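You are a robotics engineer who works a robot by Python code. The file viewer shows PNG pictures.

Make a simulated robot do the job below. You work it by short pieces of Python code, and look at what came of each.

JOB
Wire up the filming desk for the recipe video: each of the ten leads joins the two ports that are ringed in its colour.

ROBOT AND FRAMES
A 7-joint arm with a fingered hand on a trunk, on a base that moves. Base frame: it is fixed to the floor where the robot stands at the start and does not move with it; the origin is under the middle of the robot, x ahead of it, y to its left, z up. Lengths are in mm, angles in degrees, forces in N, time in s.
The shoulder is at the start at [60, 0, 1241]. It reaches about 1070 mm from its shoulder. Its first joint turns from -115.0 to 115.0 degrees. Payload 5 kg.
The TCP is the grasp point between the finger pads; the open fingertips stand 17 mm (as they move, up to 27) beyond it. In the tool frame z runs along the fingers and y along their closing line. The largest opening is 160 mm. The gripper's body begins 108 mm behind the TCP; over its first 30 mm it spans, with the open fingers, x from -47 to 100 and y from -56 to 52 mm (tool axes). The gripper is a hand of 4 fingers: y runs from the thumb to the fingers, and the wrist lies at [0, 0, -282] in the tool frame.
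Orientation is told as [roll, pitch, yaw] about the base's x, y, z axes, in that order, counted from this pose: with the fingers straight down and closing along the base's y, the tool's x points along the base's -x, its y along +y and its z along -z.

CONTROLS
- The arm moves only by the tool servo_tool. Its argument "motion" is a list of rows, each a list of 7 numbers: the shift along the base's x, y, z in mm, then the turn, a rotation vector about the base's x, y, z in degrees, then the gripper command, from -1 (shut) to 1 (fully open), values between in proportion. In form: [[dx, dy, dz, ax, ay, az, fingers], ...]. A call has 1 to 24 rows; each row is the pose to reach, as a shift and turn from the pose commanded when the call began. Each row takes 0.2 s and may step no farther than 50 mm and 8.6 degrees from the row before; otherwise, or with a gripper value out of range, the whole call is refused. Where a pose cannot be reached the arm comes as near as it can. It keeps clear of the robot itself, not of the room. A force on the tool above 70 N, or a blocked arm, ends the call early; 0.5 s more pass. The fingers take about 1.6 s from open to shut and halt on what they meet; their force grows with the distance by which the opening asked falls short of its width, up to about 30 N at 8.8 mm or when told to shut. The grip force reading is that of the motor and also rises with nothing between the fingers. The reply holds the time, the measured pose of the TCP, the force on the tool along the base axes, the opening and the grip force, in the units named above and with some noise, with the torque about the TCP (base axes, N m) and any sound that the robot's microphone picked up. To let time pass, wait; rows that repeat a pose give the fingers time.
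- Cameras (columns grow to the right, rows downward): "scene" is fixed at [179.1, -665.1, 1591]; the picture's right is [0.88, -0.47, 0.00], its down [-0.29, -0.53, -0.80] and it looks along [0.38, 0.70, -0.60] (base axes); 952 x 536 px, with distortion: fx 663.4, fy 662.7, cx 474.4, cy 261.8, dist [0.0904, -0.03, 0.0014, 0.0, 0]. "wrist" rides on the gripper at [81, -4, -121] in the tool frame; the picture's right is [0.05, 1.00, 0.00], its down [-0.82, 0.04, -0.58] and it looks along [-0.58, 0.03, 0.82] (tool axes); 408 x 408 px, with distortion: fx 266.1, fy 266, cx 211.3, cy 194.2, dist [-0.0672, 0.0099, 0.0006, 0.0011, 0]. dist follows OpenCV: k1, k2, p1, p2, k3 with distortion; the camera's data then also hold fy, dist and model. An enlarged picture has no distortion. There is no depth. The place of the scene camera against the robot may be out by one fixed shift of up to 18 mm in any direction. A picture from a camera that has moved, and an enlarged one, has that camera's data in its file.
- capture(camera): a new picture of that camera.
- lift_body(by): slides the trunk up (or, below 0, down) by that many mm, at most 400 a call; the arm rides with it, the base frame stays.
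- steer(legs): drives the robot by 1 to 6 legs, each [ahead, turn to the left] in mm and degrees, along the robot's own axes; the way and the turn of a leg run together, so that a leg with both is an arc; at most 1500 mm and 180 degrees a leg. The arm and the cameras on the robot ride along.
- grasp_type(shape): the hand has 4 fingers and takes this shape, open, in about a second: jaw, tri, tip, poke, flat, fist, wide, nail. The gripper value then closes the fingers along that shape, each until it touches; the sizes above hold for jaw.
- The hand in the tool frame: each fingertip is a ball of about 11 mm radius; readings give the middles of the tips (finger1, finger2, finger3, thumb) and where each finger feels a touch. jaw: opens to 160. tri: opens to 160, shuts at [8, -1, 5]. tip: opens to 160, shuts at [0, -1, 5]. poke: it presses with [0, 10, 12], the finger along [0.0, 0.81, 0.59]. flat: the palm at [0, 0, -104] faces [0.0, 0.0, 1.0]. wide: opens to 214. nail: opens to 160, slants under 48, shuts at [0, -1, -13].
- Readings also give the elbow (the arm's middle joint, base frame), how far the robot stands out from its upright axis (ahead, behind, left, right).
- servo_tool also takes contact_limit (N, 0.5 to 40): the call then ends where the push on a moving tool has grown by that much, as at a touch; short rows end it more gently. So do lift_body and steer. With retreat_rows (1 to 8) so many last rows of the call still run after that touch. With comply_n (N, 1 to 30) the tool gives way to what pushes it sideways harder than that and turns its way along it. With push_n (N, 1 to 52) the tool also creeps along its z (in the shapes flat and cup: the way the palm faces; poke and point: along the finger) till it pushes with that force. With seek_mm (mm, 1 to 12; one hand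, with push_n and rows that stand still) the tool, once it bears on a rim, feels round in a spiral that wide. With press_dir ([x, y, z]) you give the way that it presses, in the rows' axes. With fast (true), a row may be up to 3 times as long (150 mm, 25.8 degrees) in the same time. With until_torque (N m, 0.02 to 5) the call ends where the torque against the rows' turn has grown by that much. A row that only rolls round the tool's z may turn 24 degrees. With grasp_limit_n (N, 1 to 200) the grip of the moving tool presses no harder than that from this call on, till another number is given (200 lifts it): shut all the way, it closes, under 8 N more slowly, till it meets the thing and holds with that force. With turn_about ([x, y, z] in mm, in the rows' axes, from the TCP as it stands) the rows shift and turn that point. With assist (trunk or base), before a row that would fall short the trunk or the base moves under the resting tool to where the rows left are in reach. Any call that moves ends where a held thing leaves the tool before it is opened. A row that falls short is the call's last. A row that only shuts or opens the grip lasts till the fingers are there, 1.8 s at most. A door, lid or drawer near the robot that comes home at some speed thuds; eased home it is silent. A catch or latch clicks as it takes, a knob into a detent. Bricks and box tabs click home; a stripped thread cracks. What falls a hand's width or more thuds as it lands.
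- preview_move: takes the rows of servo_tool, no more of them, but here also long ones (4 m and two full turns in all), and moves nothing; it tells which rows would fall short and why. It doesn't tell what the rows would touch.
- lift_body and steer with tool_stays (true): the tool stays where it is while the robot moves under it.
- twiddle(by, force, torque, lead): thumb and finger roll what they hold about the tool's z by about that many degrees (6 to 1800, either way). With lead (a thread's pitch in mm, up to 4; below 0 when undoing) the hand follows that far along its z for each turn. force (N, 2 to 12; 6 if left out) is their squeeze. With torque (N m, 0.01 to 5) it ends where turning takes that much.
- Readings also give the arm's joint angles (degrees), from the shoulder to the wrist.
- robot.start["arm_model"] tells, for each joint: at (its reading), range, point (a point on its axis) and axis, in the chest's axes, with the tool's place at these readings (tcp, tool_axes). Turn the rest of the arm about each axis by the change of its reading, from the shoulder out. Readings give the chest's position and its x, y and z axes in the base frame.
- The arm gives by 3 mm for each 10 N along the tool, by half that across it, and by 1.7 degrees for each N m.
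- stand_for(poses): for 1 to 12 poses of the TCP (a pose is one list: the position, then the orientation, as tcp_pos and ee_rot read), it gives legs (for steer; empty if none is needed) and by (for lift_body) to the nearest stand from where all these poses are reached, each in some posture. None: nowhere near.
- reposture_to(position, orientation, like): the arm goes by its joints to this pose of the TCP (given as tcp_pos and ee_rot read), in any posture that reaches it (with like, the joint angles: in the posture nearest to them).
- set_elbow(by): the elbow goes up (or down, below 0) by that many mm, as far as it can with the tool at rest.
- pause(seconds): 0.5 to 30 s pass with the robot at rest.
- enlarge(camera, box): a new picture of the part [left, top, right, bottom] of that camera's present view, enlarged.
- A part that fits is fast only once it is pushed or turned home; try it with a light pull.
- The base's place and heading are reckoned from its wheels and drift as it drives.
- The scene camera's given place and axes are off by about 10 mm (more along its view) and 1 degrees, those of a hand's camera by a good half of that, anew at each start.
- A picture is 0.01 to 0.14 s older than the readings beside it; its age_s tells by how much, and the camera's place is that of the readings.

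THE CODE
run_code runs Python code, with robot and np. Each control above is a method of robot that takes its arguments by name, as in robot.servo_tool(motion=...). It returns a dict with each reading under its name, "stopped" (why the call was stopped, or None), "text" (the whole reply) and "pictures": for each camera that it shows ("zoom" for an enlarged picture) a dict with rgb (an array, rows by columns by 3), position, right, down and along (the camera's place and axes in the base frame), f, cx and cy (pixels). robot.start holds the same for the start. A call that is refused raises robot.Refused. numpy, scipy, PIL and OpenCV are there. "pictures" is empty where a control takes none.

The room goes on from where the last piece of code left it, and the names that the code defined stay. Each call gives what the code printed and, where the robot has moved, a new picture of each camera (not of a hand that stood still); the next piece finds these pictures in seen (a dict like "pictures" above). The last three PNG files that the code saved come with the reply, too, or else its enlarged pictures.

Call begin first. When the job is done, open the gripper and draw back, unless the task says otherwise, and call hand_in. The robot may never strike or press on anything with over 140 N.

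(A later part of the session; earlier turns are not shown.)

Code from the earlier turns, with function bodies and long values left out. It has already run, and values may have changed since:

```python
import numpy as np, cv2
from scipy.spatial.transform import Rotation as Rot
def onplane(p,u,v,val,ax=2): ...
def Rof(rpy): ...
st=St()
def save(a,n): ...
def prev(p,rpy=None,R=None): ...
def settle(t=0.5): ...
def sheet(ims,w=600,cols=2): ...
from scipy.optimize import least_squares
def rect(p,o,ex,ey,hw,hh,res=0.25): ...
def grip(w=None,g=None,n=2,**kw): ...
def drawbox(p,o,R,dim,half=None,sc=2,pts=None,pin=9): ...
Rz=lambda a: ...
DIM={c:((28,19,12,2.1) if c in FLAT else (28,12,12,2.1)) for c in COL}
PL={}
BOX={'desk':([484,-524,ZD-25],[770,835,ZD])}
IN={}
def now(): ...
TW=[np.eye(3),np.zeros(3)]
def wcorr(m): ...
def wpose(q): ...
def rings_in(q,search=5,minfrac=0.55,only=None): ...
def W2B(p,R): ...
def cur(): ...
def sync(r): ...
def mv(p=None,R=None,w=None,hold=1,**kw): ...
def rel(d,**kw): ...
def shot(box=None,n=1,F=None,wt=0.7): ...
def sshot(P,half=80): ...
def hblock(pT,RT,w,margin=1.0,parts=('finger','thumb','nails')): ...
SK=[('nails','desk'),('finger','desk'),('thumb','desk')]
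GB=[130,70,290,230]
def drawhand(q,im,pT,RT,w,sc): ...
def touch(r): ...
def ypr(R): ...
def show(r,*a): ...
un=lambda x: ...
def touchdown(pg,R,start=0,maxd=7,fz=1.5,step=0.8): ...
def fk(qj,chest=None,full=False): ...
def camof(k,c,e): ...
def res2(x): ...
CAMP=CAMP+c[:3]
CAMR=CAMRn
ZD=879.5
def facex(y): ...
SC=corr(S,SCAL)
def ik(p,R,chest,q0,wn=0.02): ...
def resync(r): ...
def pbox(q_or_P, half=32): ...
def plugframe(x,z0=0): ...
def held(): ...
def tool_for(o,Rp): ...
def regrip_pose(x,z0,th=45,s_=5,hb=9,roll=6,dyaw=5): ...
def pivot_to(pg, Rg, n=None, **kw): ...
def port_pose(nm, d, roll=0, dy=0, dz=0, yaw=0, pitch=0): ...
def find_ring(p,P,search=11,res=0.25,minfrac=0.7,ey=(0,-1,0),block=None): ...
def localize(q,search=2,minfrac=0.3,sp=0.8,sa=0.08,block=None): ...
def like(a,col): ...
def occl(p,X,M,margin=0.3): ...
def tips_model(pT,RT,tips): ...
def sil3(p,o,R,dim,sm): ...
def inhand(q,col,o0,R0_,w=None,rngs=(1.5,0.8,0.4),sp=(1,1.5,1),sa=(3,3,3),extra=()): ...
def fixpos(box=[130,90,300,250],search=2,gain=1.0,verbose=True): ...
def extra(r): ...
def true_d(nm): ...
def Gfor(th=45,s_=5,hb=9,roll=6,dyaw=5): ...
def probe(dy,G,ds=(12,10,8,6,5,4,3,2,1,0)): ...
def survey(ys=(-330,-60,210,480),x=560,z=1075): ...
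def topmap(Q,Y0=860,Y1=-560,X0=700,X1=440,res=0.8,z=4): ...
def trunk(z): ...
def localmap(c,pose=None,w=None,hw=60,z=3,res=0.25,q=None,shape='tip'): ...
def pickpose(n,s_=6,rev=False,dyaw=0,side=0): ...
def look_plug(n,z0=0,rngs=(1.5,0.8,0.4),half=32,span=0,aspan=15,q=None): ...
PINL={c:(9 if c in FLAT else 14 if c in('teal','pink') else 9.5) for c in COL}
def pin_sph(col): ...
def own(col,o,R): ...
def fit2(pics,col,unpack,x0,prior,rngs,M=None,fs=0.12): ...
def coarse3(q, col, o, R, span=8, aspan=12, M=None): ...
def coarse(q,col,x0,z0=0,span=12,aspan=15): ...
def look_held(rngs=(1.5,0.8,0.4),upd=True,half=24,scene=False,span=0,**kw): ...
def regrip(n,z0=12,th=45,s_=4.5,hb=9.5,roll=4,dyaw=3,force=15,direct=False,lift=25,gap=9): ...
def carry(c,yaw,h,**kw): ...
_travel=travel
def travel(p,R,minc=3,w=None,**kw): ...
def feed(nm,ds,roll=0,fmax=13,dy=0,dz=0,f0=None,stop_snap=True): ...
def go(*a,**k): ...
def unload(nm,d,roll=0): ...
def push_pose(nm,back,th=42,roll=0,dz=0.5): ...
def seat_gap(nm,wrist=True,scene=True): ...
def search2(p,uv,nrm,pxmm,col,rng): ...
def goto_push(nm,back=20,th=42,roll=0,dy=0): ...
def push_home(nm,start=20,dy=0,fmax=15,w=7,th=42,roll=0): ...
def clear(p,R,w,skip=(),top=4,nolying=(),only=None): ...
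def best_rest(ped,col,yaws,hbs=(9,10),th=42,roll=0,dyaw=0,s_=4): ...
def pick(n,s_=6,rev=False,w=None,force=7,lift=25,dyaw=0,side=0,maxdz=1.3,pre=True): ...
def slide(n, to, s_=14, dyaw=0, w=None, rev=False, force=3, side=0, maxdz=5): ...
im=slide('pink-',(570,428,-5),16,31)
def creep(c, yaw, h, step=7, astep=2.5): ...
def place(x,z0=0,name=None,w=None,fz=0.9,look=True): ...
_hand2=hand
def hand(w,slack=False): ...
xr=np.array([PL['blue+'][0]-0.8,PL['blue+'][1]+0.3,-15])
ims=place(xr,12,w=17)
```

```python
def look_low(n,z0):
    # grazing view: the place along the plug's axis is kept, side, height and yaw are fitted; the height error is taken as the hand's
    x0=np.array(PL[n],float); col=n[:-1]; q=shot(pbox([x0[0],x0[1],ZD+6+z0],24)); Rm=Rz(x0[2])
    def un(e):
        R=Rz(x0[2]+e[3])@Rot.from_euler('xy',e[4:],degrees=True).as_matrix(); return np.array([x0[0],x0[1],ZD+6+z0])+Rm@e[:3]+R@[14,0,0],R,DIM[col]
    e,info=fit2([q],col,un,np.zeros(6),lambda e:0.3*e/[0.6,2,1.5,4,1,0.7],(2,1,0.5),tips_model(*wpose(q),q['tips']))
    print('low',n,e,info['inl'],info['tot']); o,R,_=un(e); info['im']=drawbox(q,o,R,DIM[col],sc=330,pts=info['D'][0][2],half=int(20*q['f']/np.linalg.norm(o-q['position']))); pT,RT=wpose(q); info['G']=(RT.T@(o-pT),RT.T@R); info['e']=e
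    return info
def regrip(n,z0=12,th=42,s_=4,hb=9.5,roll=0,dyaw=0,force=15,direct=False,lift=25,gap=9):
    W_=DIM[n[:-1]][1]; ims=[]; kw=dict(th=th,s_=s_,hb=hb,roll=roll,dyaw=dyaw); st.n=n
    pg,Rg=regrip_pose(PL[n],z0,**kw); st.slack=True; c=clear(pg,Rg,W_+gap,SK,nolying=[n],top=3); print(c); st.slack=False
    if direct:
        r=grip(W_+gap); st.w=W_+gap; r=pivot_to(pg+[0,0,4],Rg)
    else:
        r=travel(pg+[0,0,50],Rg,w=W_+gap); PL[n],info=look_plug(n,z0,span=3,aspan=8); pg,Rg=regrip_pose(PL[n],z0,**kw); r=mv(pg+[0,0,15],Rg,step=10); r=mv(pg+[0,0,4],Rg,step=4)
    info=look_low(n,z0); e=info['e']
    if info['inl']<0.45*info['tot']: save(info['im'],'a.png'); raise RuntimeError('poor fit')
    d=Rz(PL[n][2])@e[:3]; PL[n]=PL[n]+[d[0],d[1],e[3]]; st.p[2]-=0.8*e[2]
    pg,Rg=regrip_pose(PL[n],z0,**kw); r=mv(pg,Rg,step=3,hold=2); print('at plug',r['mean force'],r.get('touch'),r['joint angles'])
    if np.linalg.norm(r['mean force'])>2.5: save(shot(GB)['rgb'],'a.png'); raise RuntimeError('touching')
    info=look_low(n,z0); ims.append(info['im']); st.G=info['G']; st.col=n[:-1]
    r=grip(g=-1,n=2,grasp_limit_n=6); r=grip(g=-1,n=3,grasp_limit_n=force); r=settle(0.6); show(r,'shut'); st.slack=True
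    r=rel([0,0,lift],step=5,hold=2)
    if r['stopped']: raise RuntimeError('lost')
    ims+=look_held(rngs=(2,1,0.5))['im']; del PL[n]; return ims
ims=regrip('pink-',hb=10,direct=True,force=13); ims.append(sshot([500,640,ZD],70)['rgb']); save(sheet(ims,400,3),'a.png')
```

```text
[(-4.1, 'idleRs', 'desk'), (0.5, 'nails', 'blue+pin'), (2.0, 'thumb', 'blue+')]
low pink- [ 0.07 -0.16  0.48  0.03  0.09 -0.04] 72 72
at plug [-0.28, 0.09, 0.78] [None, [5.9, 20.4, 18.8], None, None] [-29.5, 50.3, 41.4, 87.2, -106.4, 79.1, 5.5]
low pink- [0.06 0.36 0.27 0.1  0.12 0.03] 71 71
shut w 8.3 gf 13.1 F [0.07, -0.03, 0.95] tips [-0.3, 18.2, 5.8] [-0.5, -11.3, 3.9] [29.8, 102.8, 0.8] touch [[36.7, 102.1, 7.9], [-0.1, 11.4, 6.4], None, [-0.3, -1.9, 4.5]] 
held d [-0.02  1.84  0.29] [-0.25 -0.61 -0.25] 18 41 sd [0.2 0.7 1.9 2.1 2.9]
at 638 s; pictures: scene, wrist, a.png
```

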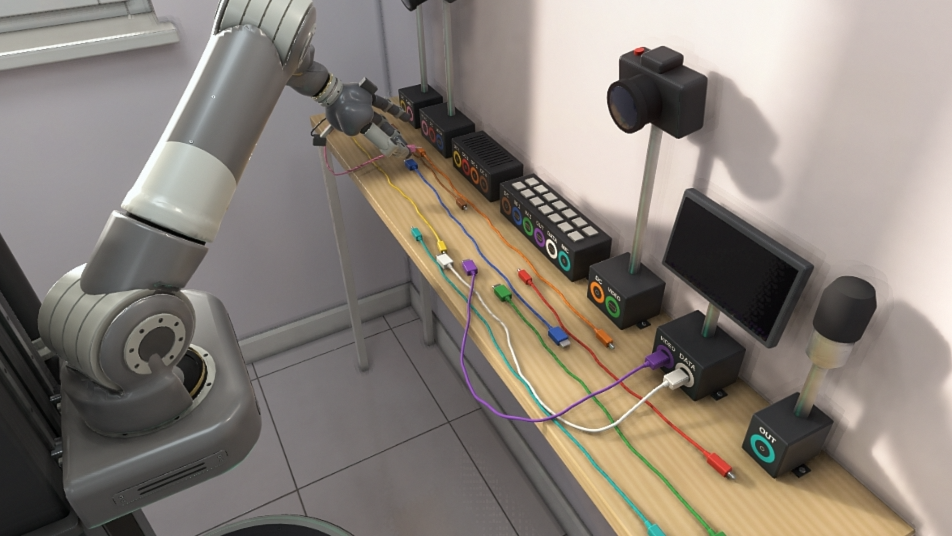

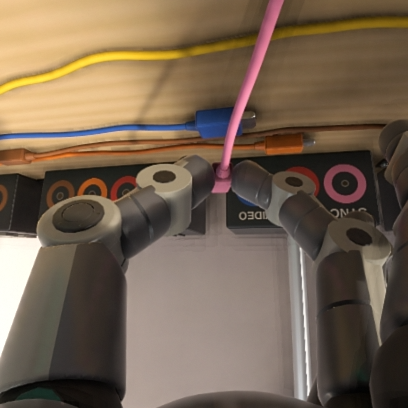

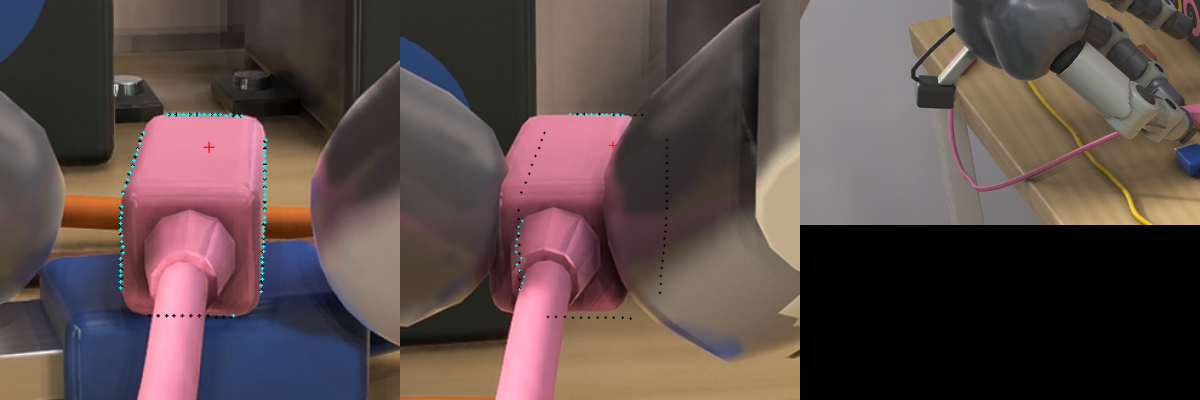

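```python
def recentre():
    t=np.array(st.last['fingertips']); yc=(t[1][1]-9.8+t[3][1]+11.4)/2; o,R=st.G; pin=o+R@[-24,0,3]
    st.G=(o+R[:,1]*(yc-pin[1])*np.sign(R[1,1]),R); print('recentre',round(yc-pin[1],1))
def full_model(pT,RT,tips):
    Hm=hand(15); M=np.vstack([Hm['body'],Hm['cam'],[[13,tips[3][1]-15,-22.5,11],[-13,tips[3][1]-15,-22.5,11],[0,tips[3][1]-15,-22.5,15]]]); M[:,:3]=pT+M[:,:3]@RT.T
    return np.vstack([M,tips_model(pT,RT,tips)])
def measure(nm,rngs=(1.5,0.8,0.4),scene=True,sa=(3,2,3)):
    # plug pose from ring-localised wrist and scene pictures; updates the hand's place and the in-hand pose
    fixpos(); pT,RT=cur(); o,Rp=held(); q=shot(pbox(o+Rp@[-14,0,0],22),wt=1.0); pics=[q]
    A=RT@CAMR; q.update(position=pT+RT@CAMP,right=A[:,0],down=A[:,1],along=A[:,2])
    if scene:
        z,e,ns=localize(sshot(o,40),search=2,minfrac=0.3,sp=0.8); pics.append(z); print('scene',e[:3],len(ns))
    o0,R0_=st.G; piv=np.array([-23,0,3.])
    def un(x):
        R=R0_@Rot.from_rotvec(x[3:],degrees=True).as_matrix(); oo=o0+R0_@(piv+x[:3])-R@piv; return pT+RT@oo,RT@R,DIM[st.col]
    x,info=fit2(pics,st.col,un,np.zeros(6),lambda x:0.3*np.concatenate([x[:3]/[1,1.2,1],x[3:]/np.array(sa)]),rngs,full_model(pT,RT,q['tips']))
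    o,R,_=un(x); st.G=(RT.T@(o-pT),RT.T@R); print('measure',x,[(len(d[1]),d[3]) for d in info['D']],info['inl'],'sd',info['sd'].round(1))
    return [drawbox(d[0],o,R,DIM[st.col],sc=400,pts=d[2],half=int(20*d[0]['f']/np.linalg.norm(o-d[0]['position'])),pin=PINL[st.col]) for d in info['D']]
r=settle(); show(r); recentre(); ims=look_held(rngs=(1.5,0.8,0.4))['im']
for ro in (0,10,15,20): print(ro,clear(*tool_for(*port_pose('A_pink',0,roll=ro)),10,top=3))
r=carry((600,540),0,70,step=20); r=travel(*tool_for(*port_pose('A_pink',28,roll=15,dz=24)),step=20); r=settle(); show(r); print(r['joint angles'])
ims+=measure('A_pink'); save(sheet(ims,400,3),'a.png')
```

```text
w 8.7 gf 5.8 F [0.28, -0.13, -0.21] tips [-0.3, 18.2, 5.8] [-0.4, -12.1, 3.5] [30.7, 95.1, 5.4] touch [None, [0.0, 9.8, 5.0], None, [0.2, -1.0, 3.9]] 
recentre 2.3
held d [0.07 0.31 0.26] [-0.88  1.38 -0.21] 27 29 sd [0.3 0.4 1.7 0.7 0.9]
0 [(-7.4, 'idleFs', 'L'), (-1.7, 'idleRs', 'brown+'), (0.7, 'idleRs', 'brown+pin')]
10 [(0.2, 'idleFs', 'L'), (9.0, 'nails', 'A'), (12.4, 'thumb', 'orange+pin')]
15 [(7.2, 'idleFs', 'L'), (9.0, 'nails', 'A'), (10.7, 'thumb', 'orange+pin')]
20 [(8.8, 'thumb', 'orange+'), (8.8, 'thumb', 'orange+pin'), (9.0, 'nails', 'A')]
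w 7.9 gf 6.3 F [-0.11, -0.02, 0.09] tips [-0.3, 18.2, 5.8] [-0.4, -12.1, 3.5] [30.0, 94.3, 4.8] touch [None, [-0.6, 9.4, 6.1], None, [1.0, -1.8, 5.0]] 
[-23.7, 52.3, 47.7, 84.9, -112.2, 58.6, 13.4]
fix [-0.64  0.47 -0.59] [ 0.03 -0.01  0.2 ] [('L_pink', np.float64(0.39)), ('A_pink', np.float64(0.35))]
scene [-0.62 -1.44  0.01] 5
measure [ 0.29 -0.42 -0.13 -0.48 -0.55  0.03] [(0, 0), (44, 45)] 43 sd [0.4 0.8 0.7 2.4 1.4 1.7]
at 641 s; pictures: scene, wrist, a.png
```

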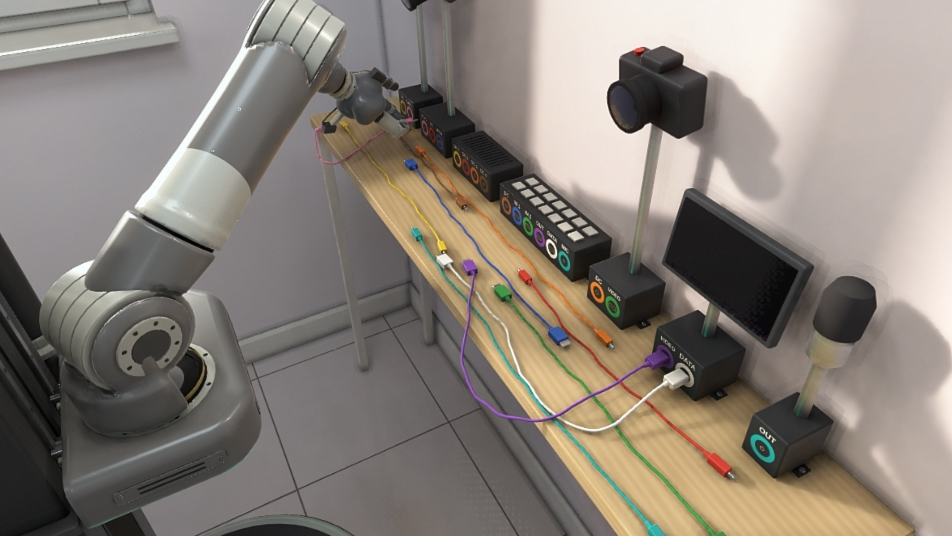

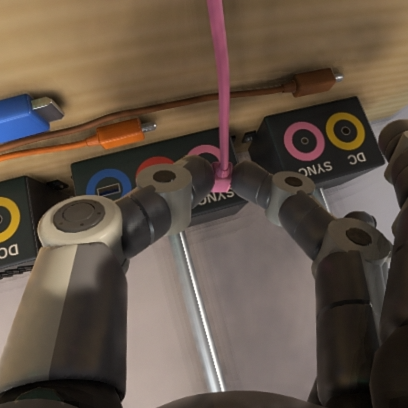

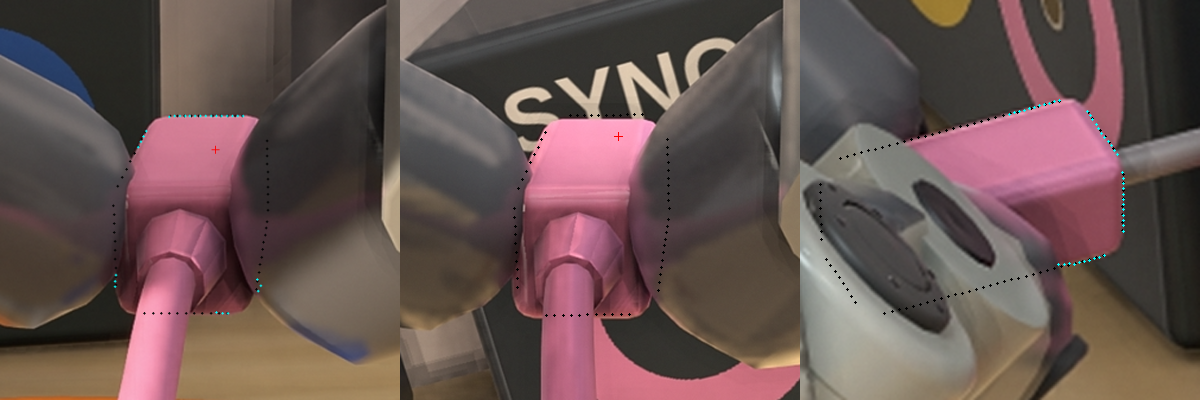

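```python
def full_model(pT,RT,tips):
    Hm=hand(15); M=np.vstack([Hm['body'],[[10,tips[3][1]-15,-22.5,11],[-10,tips[3][1]-15,-22.5,11],[0,tips[3][1]-15,-22.5,14]]]); M[:,:3]=pT+M[:,:3]@RT.T
    return np.vstack([M,tips_model(pT,RT,tips)])
r=grip(g=-1,n=3,grasp_limit_n=14); r=settle(1); show(r)
ims=measure('A_pink'); r=mv(*tool_for(*port_pose('A_pink',26,roll=15,dz=4)),step=6); r=mv(*tool_for(*port_pose('A_pink',18,roll=15)),hold=3,step=4); ims+=measure('A_pink')
save(sheet(ims,330,4),'a.png')
d=feed('A_pink',[17,16,15,14,13,12,11,10,9,8],roll=15,fmax=5)
```

```text
w 7.9 gf 6.7 F [-0.24, -0.05, -0.11] tips [-0.3, 18.2, 5.8] [-0.4, -12.1, 3.5] [30.0, 94.3, 4.8] touch [None, [-0.2, 10.1, 6.0], None, [0.3, -2.2, 5.1]] 
fix [-0.03  0.05 -0.03] [ 0.   -0.02  0.08] [('L_pink', np.float64(0.39)), ('A_pink', np.float64(0.35))]
scene [-0.6  -1.44 -0.05] 5
measure [ 0.23  0.5  -0.4   0.64  0.04  0.09] [(30, 31), (52, 52)] 80 sd [0.1 0.2 0.2 1.5 0.5 0.6]
fix [ 0.64 -0.8   0.75] [-0.08  0.   -0.34] [('A_pink', np.float64(0.31))]
scene [-0.68 -0.56  0.12] 5
measure [ 1.15  0.15 -0.43 -0.12 -0.26 -0.4 ] [(30, 31), (54, 56)] 81 sd [0.1 0.2 0.2 1.5 0.5 0.6]
17 [ 0.2 -0.2 -0.1] w 7.9 gf 6.5 idle False False [94.6, 4.0]
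16 [ 0.1 -0.1  0.4] w 7.9 gf 6.7 idle False False [94.6, 4.0]
15 [ 0.2  0.1 -0.1] w 7.9 gf 6.3 idle False False [94.6, 4.0]
14 [-0.1 -0.1 -0.1] w 7.9 gf 6.5 idle False False [94.6, 4.0]
13 [-0.  -0.1 -0.2] w 7.9 gf 5.7 idle False False [94.6, 4.0]
12 [-0.1 -0.2  0.1] w 8.0 gf 6.3 idle False False [94.6, 4.0]
11 [-0.6 -0.  -0.3] w 8.0 gf 6.7 idle False False [94.6, 4.0]
10 [-1.3  0.4  0.1] w 8.0 gf 6.6 idle False False [94.6, 4.0]
9 [-2.1 -0.  -0.2] w 9.2 gf 9.2 idle False False [94.4, 5.4]
8 [-2.2 -0.  -0.1] w 9.1 gf 14.2 idle False False [94.7, 3.8]
at 656 s; pictures: scene, wrist, a.png
```

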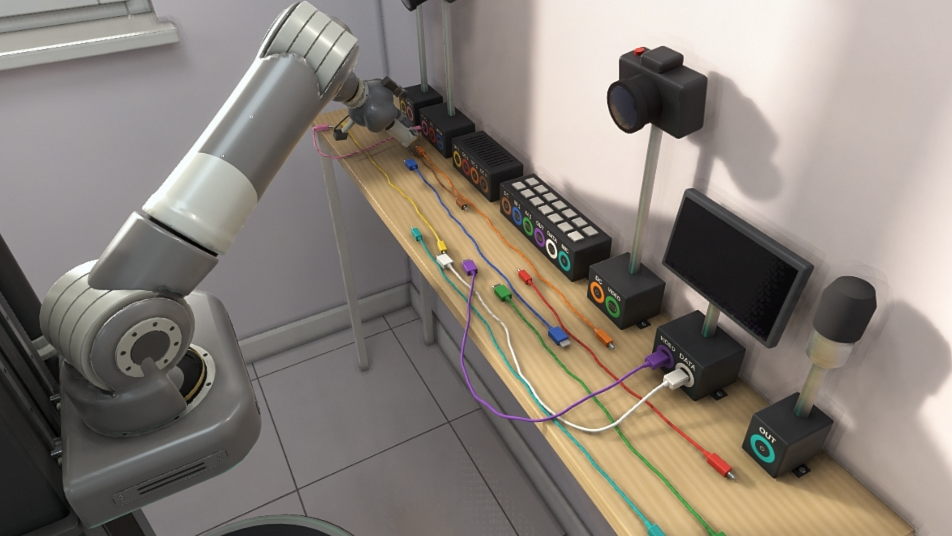

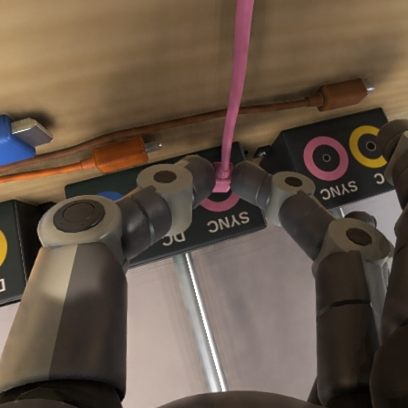

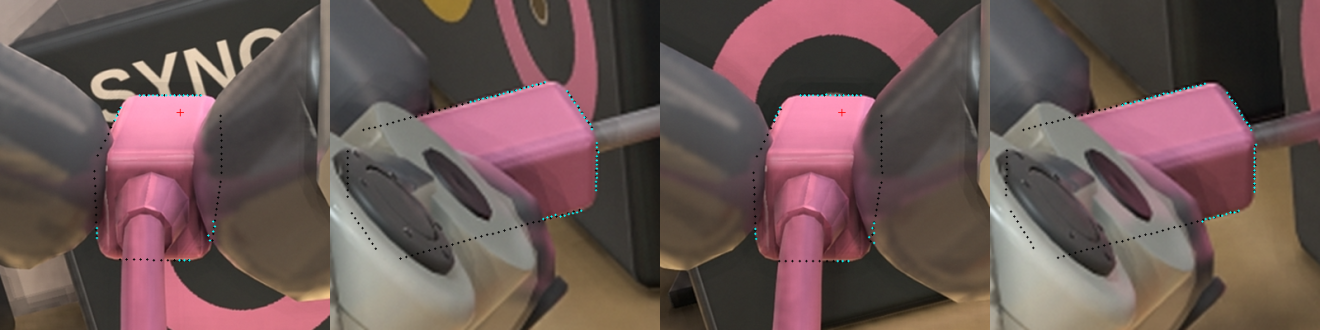

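```python
def finish(nm,d,roll=0,fmax=14,dmin=-7):
    st.heard=None; log=[]; heard=None
    while d>dmin:
        d-=1; r=mv(*tool_for(*port_pose(nm,d,roll=roll)),hold=3,step=5); F=np.array(r.get('mean force',r['wrist_force'])); t=r.get('touch') or [None]*4
        log.append('%g:%.0f/%.0f/%.0f%s'%(d,*F,'I' if t[0] or t[2] else ''))
        if r['stopped'] or np.linalg.norm(F)>fmax: break
    print('finish',' '.join(log),'w',r['grip_width'],r['finger_force'],st.heard); return d
def letgo(nm,d,roll=0,extra=7):
    d=unload(nm,d,roll); w=DIM[nm[2:]][1]+extra; r=grip(w); st.w=w; r=settle(0.5); st.slack=False; print('open',r['mean force'],r.get('touch'))
    r=rel([-15,0,1],step=4); IN[nm]=1; st.roll[nm]=roll
d=finish('A_pink',d,15); letgo('A_pink',d,15)
r=rel([-8,0,45],step=10); x,ims=seat_gap('A_pink',wrist=False)
r=travel([520,600,1010],Rof([0,-12,25]),w=150); q=shot([0,0,408,280],n=2); ims.append(topmap([q],860,400,700,440,0.6)); save(np.hstack([cv2.resize(ims[0],(434,434)),ims[1]]),'a.png')
```

```text
HEARD snap
finish 7:-4/-0/0 6:-3/-0/-0 5:-3/-0/0 4:-4/0/0 3:-4/-0/0 2:-6/-1/0 1:-6/-1/-0 0:-8/-1/0 -1:-9/-1/0 -2:-10/-1/1 -3:-10/-1/0 -4:-8/-1/-0 -5:-8/-0/-0 -6:-9/-1/-0 -7:-11/-2/-0 w 9.0 13.0 snap
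unloaded at -1.4 [-1.07, 0.47, -0.93]
open [0.01, 0.66, -0.5] None
gap A_pink [ 0.09  0.07  0.15 14.42  0.23  0.02] 119 119
at 680 s; pictures: scene, wrist, a.png
```

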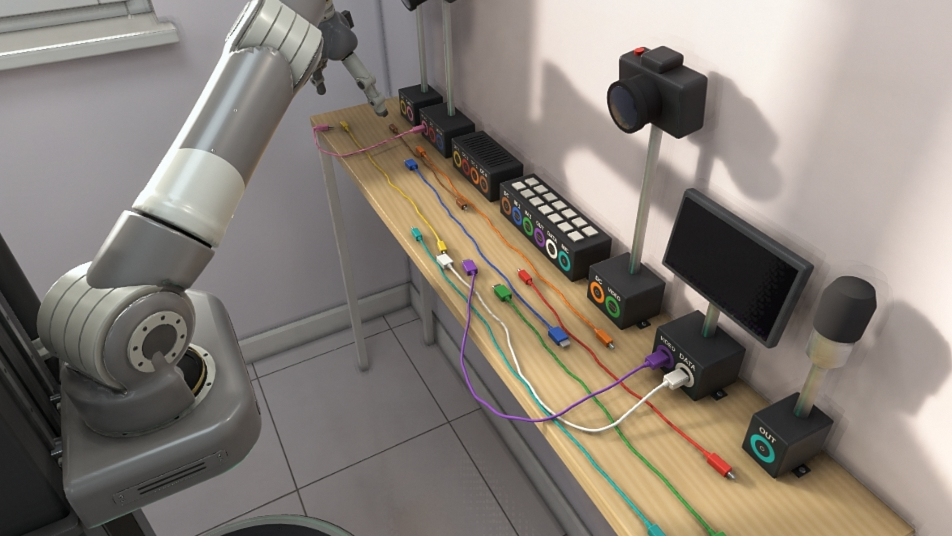

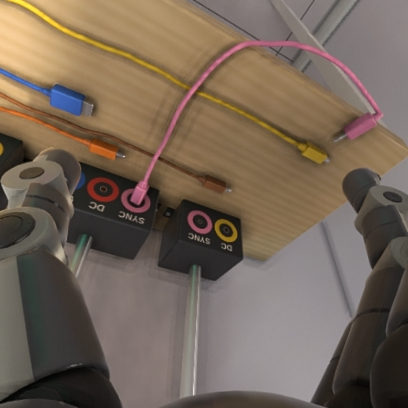

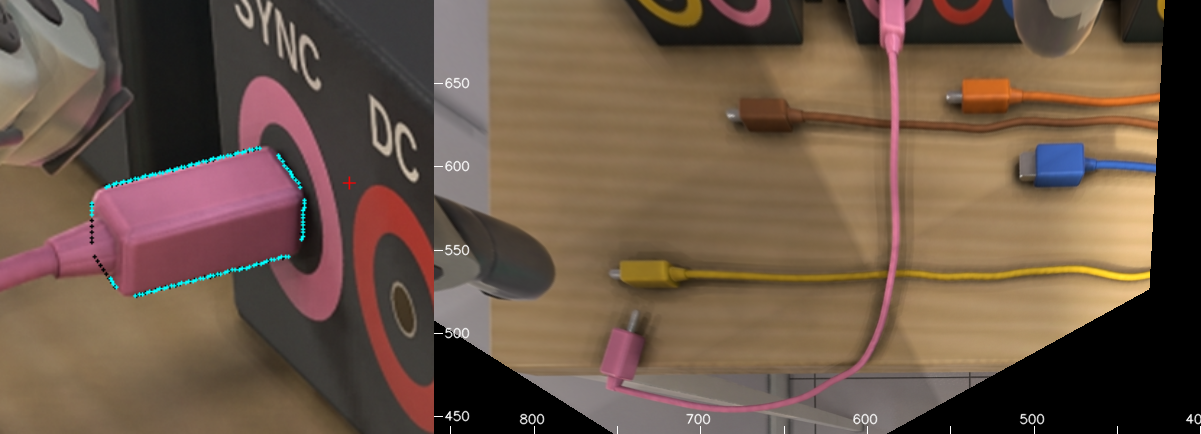

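```python
print('wall foot',onplane(SC,300,352,0),onplane(SC,380,318,0),onplane(SC,150,395,0))
r=travel([480,400,1080],Rof([0,-5,10]),w=30); r=travel([440,100,1120],Rof([0,0,0])); print(r['joint angles'],r['stands out'])
def drive(dy,dx=0):
    x,y,h=st.last['robot x, y, heading']; a=np.degrees(np.arctan2(dy,dx)); L=np.hypot(dx,dy)
    if a<0: a+=180; L=-L
    if a>135: a-=180; L=-L
    for leg in ([0,a-h],[L,0]):
        r=robot.steer(legs=[[float(v) for v in leg]]); resync(r); print(r['robot x, y, heading'],r['stopped'])
        if r['stopped']: raise RuntimeError('bump')
    r=robot.steer(legs=[[0,float(-r['robot x, y, heading'][2])]]); resync(r); print(r['robot x, y, heading'],r['stopped'],r['tcp_pos'],r['ee_rot'])
    return r
save(np.zeros((8,8,3),np.uint8),'a.png')
```

```text
wall foot [333.33 988.04   0.  ] [ 623.98 1013.68    0.  ] [-118.12 1033.86    0.  ]
Traceback (most recent call last):
  File "code73", line 3, in <module>
    r=travel([480,400,1080],Rof([0,-5,10]),w=30); r=travel([440,100,1120],Rof([0,0,0])); print(r['joint angles'],r['stands out'])
                                                    ~~~~~~^^^^^^^^^^^^^^^^^^^^^^^^^^^^^
  File "code52", line 10, in travel
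    return _travel(p,R,**kw)
  File "code34", line 11, in travel
    if guard and (j[5]<8 or abs(j[2])>100): raise RuntimeError('posture '+str(j))
                                            ^^^^^^^^^^^^^^^^^^^^^^^^^^^^^^^^^^^^^
RuntimeError: posture [76.5, 26.4, 111.0, 110.8, -54.3, 96.5, -78.2]
at 686 s; pictures: scene, wrist
```

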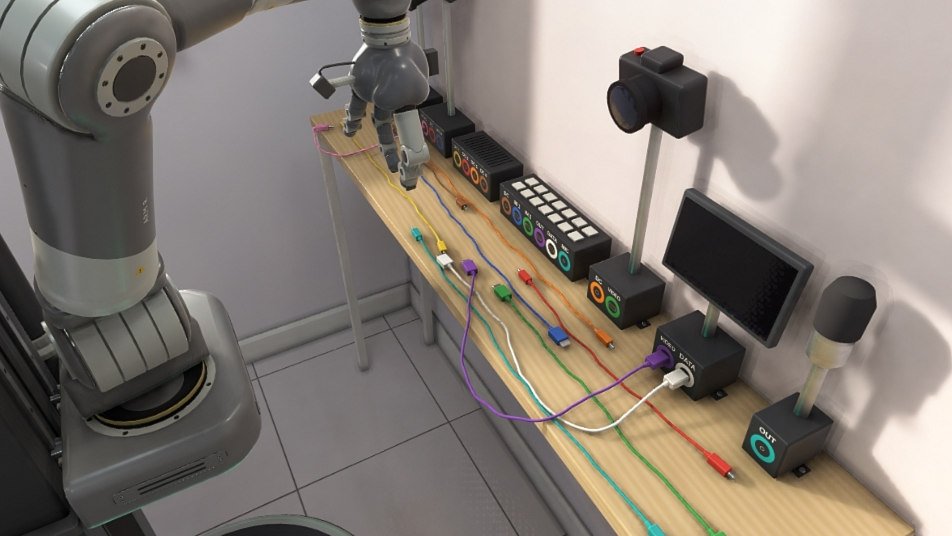

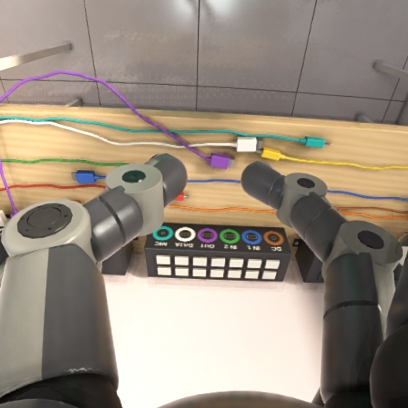

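```python
def elbow(j3=25):
    r=st.last; q0=np.array(r['joint angles'])
    if abs(q0[2])<=abs(j3)+12: return
    p0,R0_=fk(q0); qq=q0.copy()
    for t in np.linspace(q0[2],np.sign(q0[2])*abs(j3),8)[1:]:
        qq=least_squares(lambda qj:np.concatenate([(fk(qj)[0]-p0)/5,Rot.from_matrix(fk(qj)[1]@R0_.T).as_rotvec(degrees=True)/0.5,[qj[2]-t]]),qq).x
    by=fk(qq,full=True)[2][3][2]-fk(q0,full=True)[2][3][2]; p,R=cur()
    r=robot.set_elbow(by=float(max(by,3))); resync(r); print('elbow',round(by),r['joint angles'],r['stopped']); mv(p,R)
elbow()
r=travel([440,60,1120],Rof([0,0,0])); print(r['joint angles'],r['stands out'])
r=drive(230)
def reloc(pts):
    # fits the base-to-desk correction from ring views at the given tool places
    A=[];B=[]
    for p in pts:
        r=travel(p,Rof([0,-20,0]),w=150); r=mv(hold=2); q=shot([60,20,360,260],n=2)
        qq,e,ns=localize(q,search=14,minfrac=0.6,sp=30,sa=3)
        for it in range(2): qq,e,ns=localize(qq,search=2,minfrac=0.6,sp=30,sa=3)
        pw,Rw=wpose(qq); pb=0.5*st.p+0.5*np.array(r['tcp_pos']); a=ypr(Rw@W2B(*wpose(q))[1].T); A.append((pb,pw,a[2])); print('view',pw-cur()[0],a,len(ns))
    ang=np.mean([a[2] for a in A])
    if len(A)>1:
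        db=A[-1][0]-A[0][0]; dw=A[-1][1]-A[0][1]; a2=np.degrees(np.arctan2(dw[1],dw[0])-np.arctan2(db[1],db[0])); print('yaw',ang,a2); ang=0.6*ang+0.4*a2
    TW[0]=Rz(ang); TW[1]=np.mean([a[1]-TW[0]@a[0] for a in A],0); TW[1][2]*=0.3; print('TW',ang,TW[1],[a[1]-TW[0]@a[0]-TW[1] for a in A])
reloc([[540,330,1030],[540,620,1030]]); save(np.zeros((8,8,3),np.uint8),'a.png')
```

```text
elbow 36 [100.5, 10.8, 122.4, 110.8, -36.2, 89.8, -91.8] None
Traceback (most recent call last):
  File "code74", line 11, in <module>
    r=travel([440,60,1120],Rof([0,0,0])); print(r['joint angles'],r['stands out'])
  File "code52", line 10, in travel
    return _travel(p,R,**kw)
  File "code34", line 11, in travel
    if guard and (j[5]<8 or abs(j[2])>100): raise RuntimeError('posture '+str(j))
                                            ^^^^^^^^^^^^^^^^^^^^^^^^^^^^^^^^^^^^^
RuntimeError: posture [95.2, 18.7, 117.2, 112.1, -44.3, 92.0, -89.9]
at 689 s; pictures: scene, wrist
```

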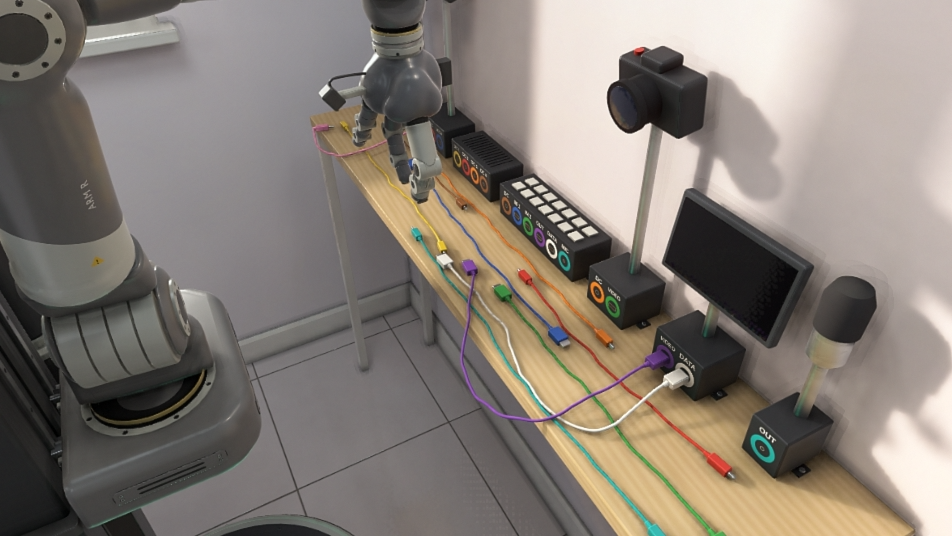

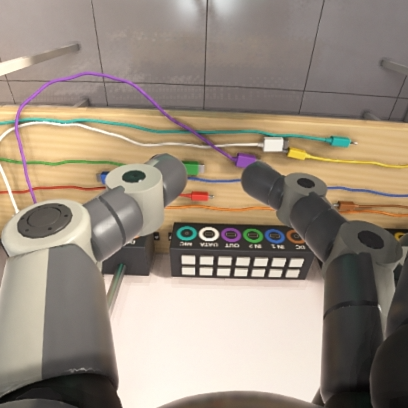

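```python
import inspect, types
names=[k for k,v in globals().items() if isinstance(v,types.FunctionType) and v.__globals__ is globals()]
r=travel([410,200,1200],Rof([0,0,0]),guard=False)
chest=np.array(st.last['chest position'])
q_,e_=ik(st.p,st.R,chest,np.array([10,15,25,110,-30,70,-60.])); print(q_,e_,r['joint angles'])
r=robot.reposture_to(position=[float(a) for a in st.p],orientation=[0,0,0],like=[float(a) for a in q_]); resync(r)
print(r['text'])
save(robot.capture(camera='scene')['pictures']['scene']['rgb'],'a.png')
```

```text
[ -2.72  -5.08  24.92  98.48 -30.52 104.14 -95.31] 0.0005339924046438682 [86.3, 9.5, 123.3, 98.5, -40.7, 104.9, -85.4]
clock: 696.0
tcp_pos: [410.9, 199.0, 1199.9]
ee_rot: [0.2, -0.1, 0.1]
wrist_force: [0.4, 0.5, -0.5]
moment: [0.0, 0.0, -0.05]
grip_width: 31.3
finger_force: 0.1
shape: tip
fingertips: [[30.2, 122.5, -11.7], [-0.2, 24.6, 5.9], [-29.7, 123.5, -14.0], [-0.2, -26.8, 4.4]]
joint angles: [-2.0, -5.3, 25.4, 98.5, -30.3, 104.1, -95.4]
elbow: [57.7, 18.1, 1467.1]
trunk travel left (down, up): [-689.0, 301.0]
robot x, y, heading: [0.5, -2.0, 0.0]
stands out: [461.0, 302.0, 345.0, 345.0]
chest position: [-0.1, 0.1, 1080.1]
chest axes: [[1.0, 0.0, -0.0002], [0.0, 1.0, -0.0002], [0.0002, 0.0002, 1.0]]
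at 696 s; pictures: scene, wrist, a.png
```

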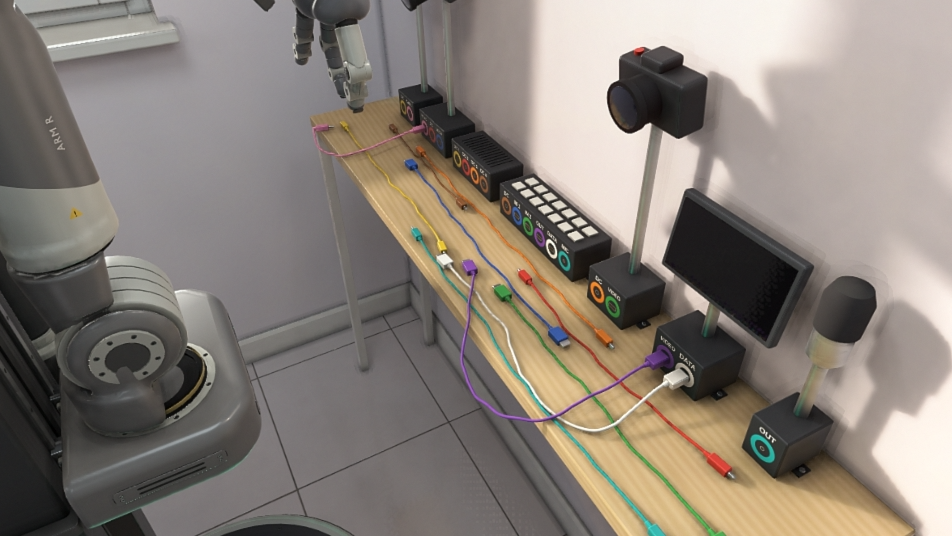

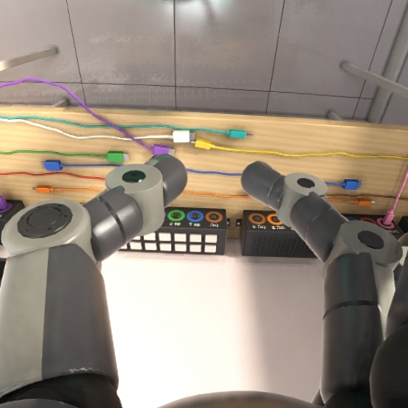

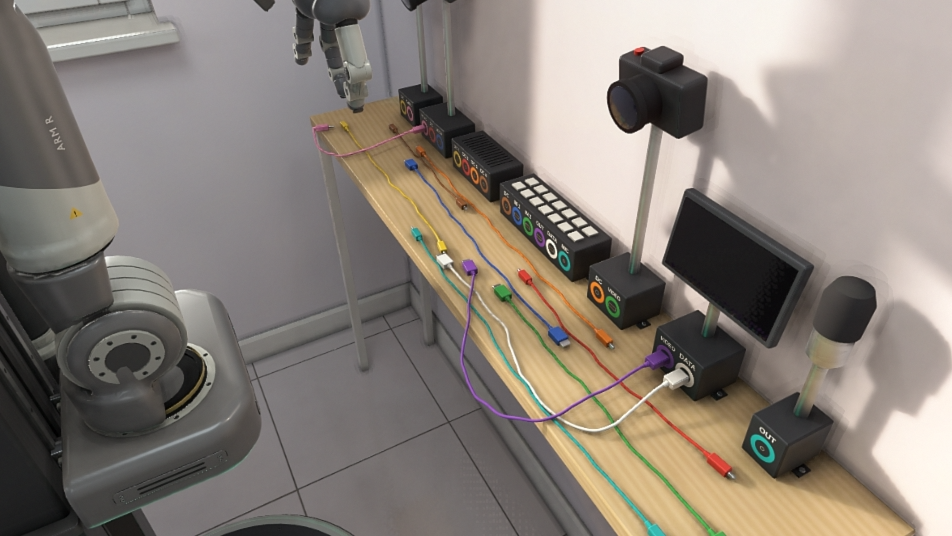

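```python
def drive(dy):
    s=1 if dy>0 else -1
    for leg in ([0,90],[dy,0],[0,-90]):
        r=robot.steer(legs=[[float(leg[0]),float(leg[1])]]); resync(r); print(leg,r['stopped'],r['robot x, y, heading'],r['tcp_pos'],r.get('heard'))
        if r['stopped']: raise RuntimeError('steer stopped')
    return r
r=travel([380,0,1200],Rof([0,0,0]))
print(r['stands out'],r['joint angles'])
r=drive(230)
q=r['pictures']['scene']; print(q['position'],SC['position'],q['along'],SC['along'])
save(q['rgb'],'a.png')
```

```text
[445.0, 302.0, 345.0, 345.0] [6.0, -17.0, 4.7, 109.8, -32.1, 105.5, -124.9]
[0, 90] stopped in leg 1: the robot was blocked (the scanner: something stands in the base's way); the commanded pose is now the measured one [3.7, -1.9, 62.1] [174.8, 336.9, 1199.4] None
Traceback (most recent call last):
  File "code82", line 9, in <module>
    r=drive(230)
  File "code82", line 5, in drive
    if r['stopped']: raise RuntimeError('steer stopped')
                     ^^^^^^^^^^^^^^^^^^^^^^^^^^^^^^^^^^^
RuntimeError: steer stopped
at 706 s; pictures: scene, wrist
```

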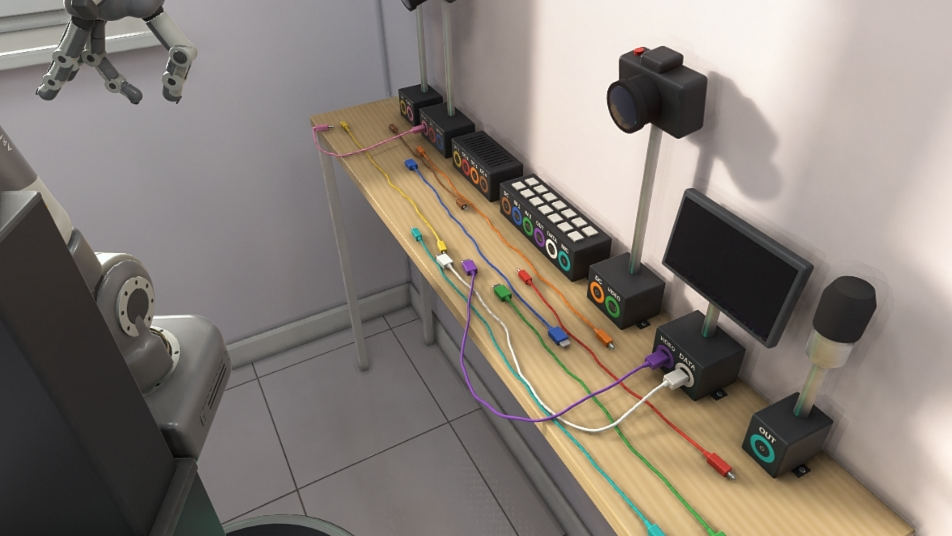

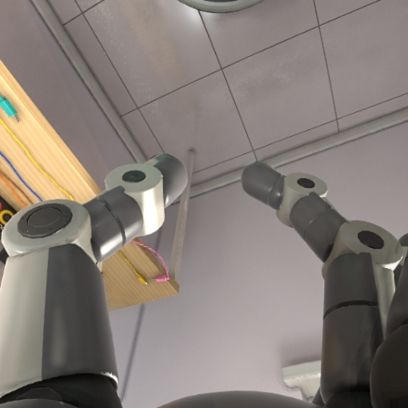

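```python
r=st.last; print(r['stands out'],r['joint angles'],r['elbow'])
ims=[]
H=62.1
def rp(a,l,z): return Rz(H)@np.array([a,l,z])
# look back at the robot's own base and the floor around it
for (a,l,z,rpy) in [(380,0,1200,[0,35,0]),(380,0,1200,[0,55,0])]:
    try:
        R=Rz(H)@Rof(rpy); pv=prev(rp(a,l,z),R=R)
    except Exception as e: print(e)
```

```text
[445.0, 302.0, 345.0, 345.0] [5.9, -17.0, 4.8, 109.8, -32.1, 105.5, -124.8] [-19.0, -7.0, 1462.1]
at 706 s; pictures: scene, wrist
```

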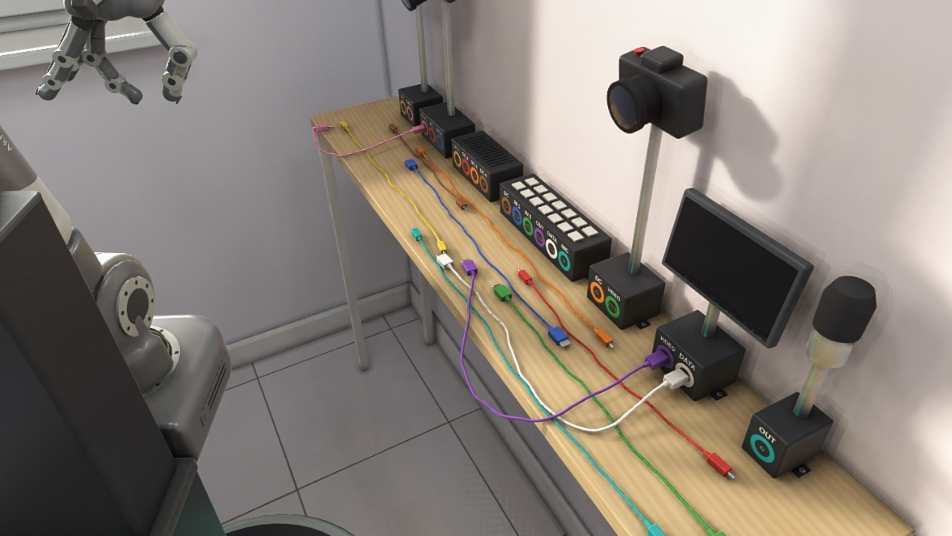

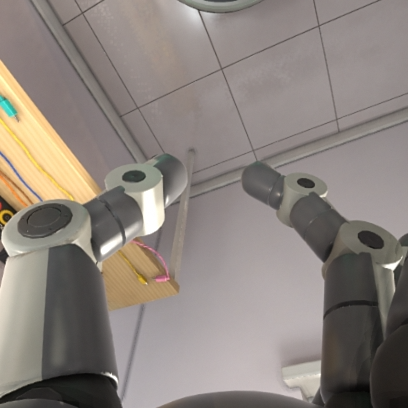

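```python
R=Rz(H)@Rof([0,50,0]); pv=prev(rp(420,0,1200),R=R); print(pv['text'][:400])
r=_travel(rp(420,0,1200),R,guard=False,w=160); print(r['joint angles'])
q=shot(None,n=2); save(q['rgb'],'a.png')
```

```text
would fall short: row 1 (row 1: joint 6 at its end (1 is at the shoulder); short by 10.0 mm and 12.0 degrees; the last pose is in reach with the trunk moved by 100.0 mm; with assist the robot looks for a place from which the rows are in reach)
fingertips at the last pose, as now bent (base frame): [[84.0, 420.0, 1230.0], [173.0, 379.0, 1196.0], [102.0, 456.0, 1186.0], [219.0, 356.0, 1197.0]]
err [-4.53 -7.18 -1.  ] 12.7
t 707.9 tcp [192.0, 364.0, 1199.0] rot [0.4, 37.3, 62.3] F [0.6, -0.1, 0.7] M [0.02, 0.01, 0.0] w 158.5 gf 0.1 stop None
clock: 707.9
tcp_pos: [192.0, 364.0, 1199.0]
ee_rot: [0.4, 37.3, 62.3]
wrist_force: [0.6, -0.1, 0.7]
moment: [0.02, 0.01, 0.0]
grip_width: 158.5
finge
Traceback (most recent call last):
  File "code84", line 2, in <module>
    r=_travel(rp(420,0,1200),R,guard=False,w=160); print(r['joint angles'])
  File "code34", line 10, in travel
    if np.linalg.norm(np.array(r['tcp_pos'])-st.p)>8: raise RuntimeError('short '+str(j))
                                                      ^^^^^^^^^^^^^^^^^^^^^^^^^^^^^^^^^^^
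RuntimeError: short [0.8, 13.2, 0.6, 85.9, -74.7, 164.5, -164.8]
at 708 s; pictures: scene, wrist
```

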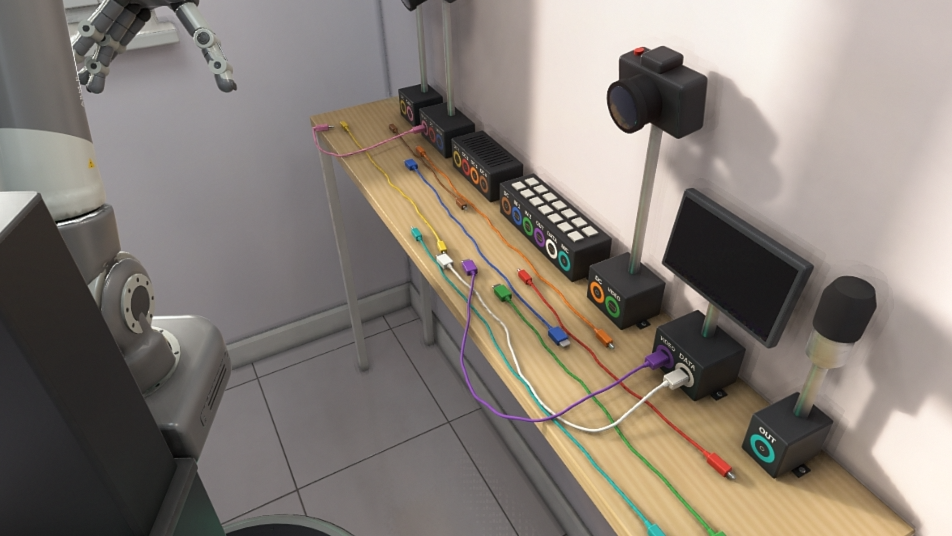

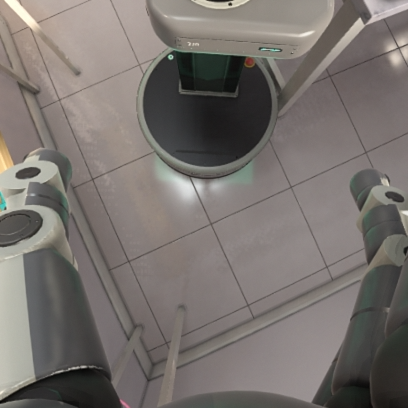

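```python
resync(settle(0.5))
q=shot([100,0,408,230],n=2); save(q['rgb'],'a.png'); Qb=q
raw=robot.capture(camera='wrist')['pictures']['wrist']
print(q['rgb'].shape, st.last['robot x, y, heading'])
im=rect(shot(None,n=2),[0,0,0],[0,-1,0],[-1,0,0],900,900,2.0).copy()
for a in range(-800,900,200):
    cv2.putText(im,str(a),(2,int((900-a)/2)),0,0.4,(255,255,0),1); cv2.putText(im,str(a),(int((900-a)/2)-10,890),0,0.4,(255,255,0),1)
cv2.circle(im,(450,450),3,(255,0,0),-1)
save(im,'b.png')
```

```text
(704, 810, 3) [3.7, -1.9, 62.1]
at 708 s; pictures: scene, wrist, a.png, b.png
```

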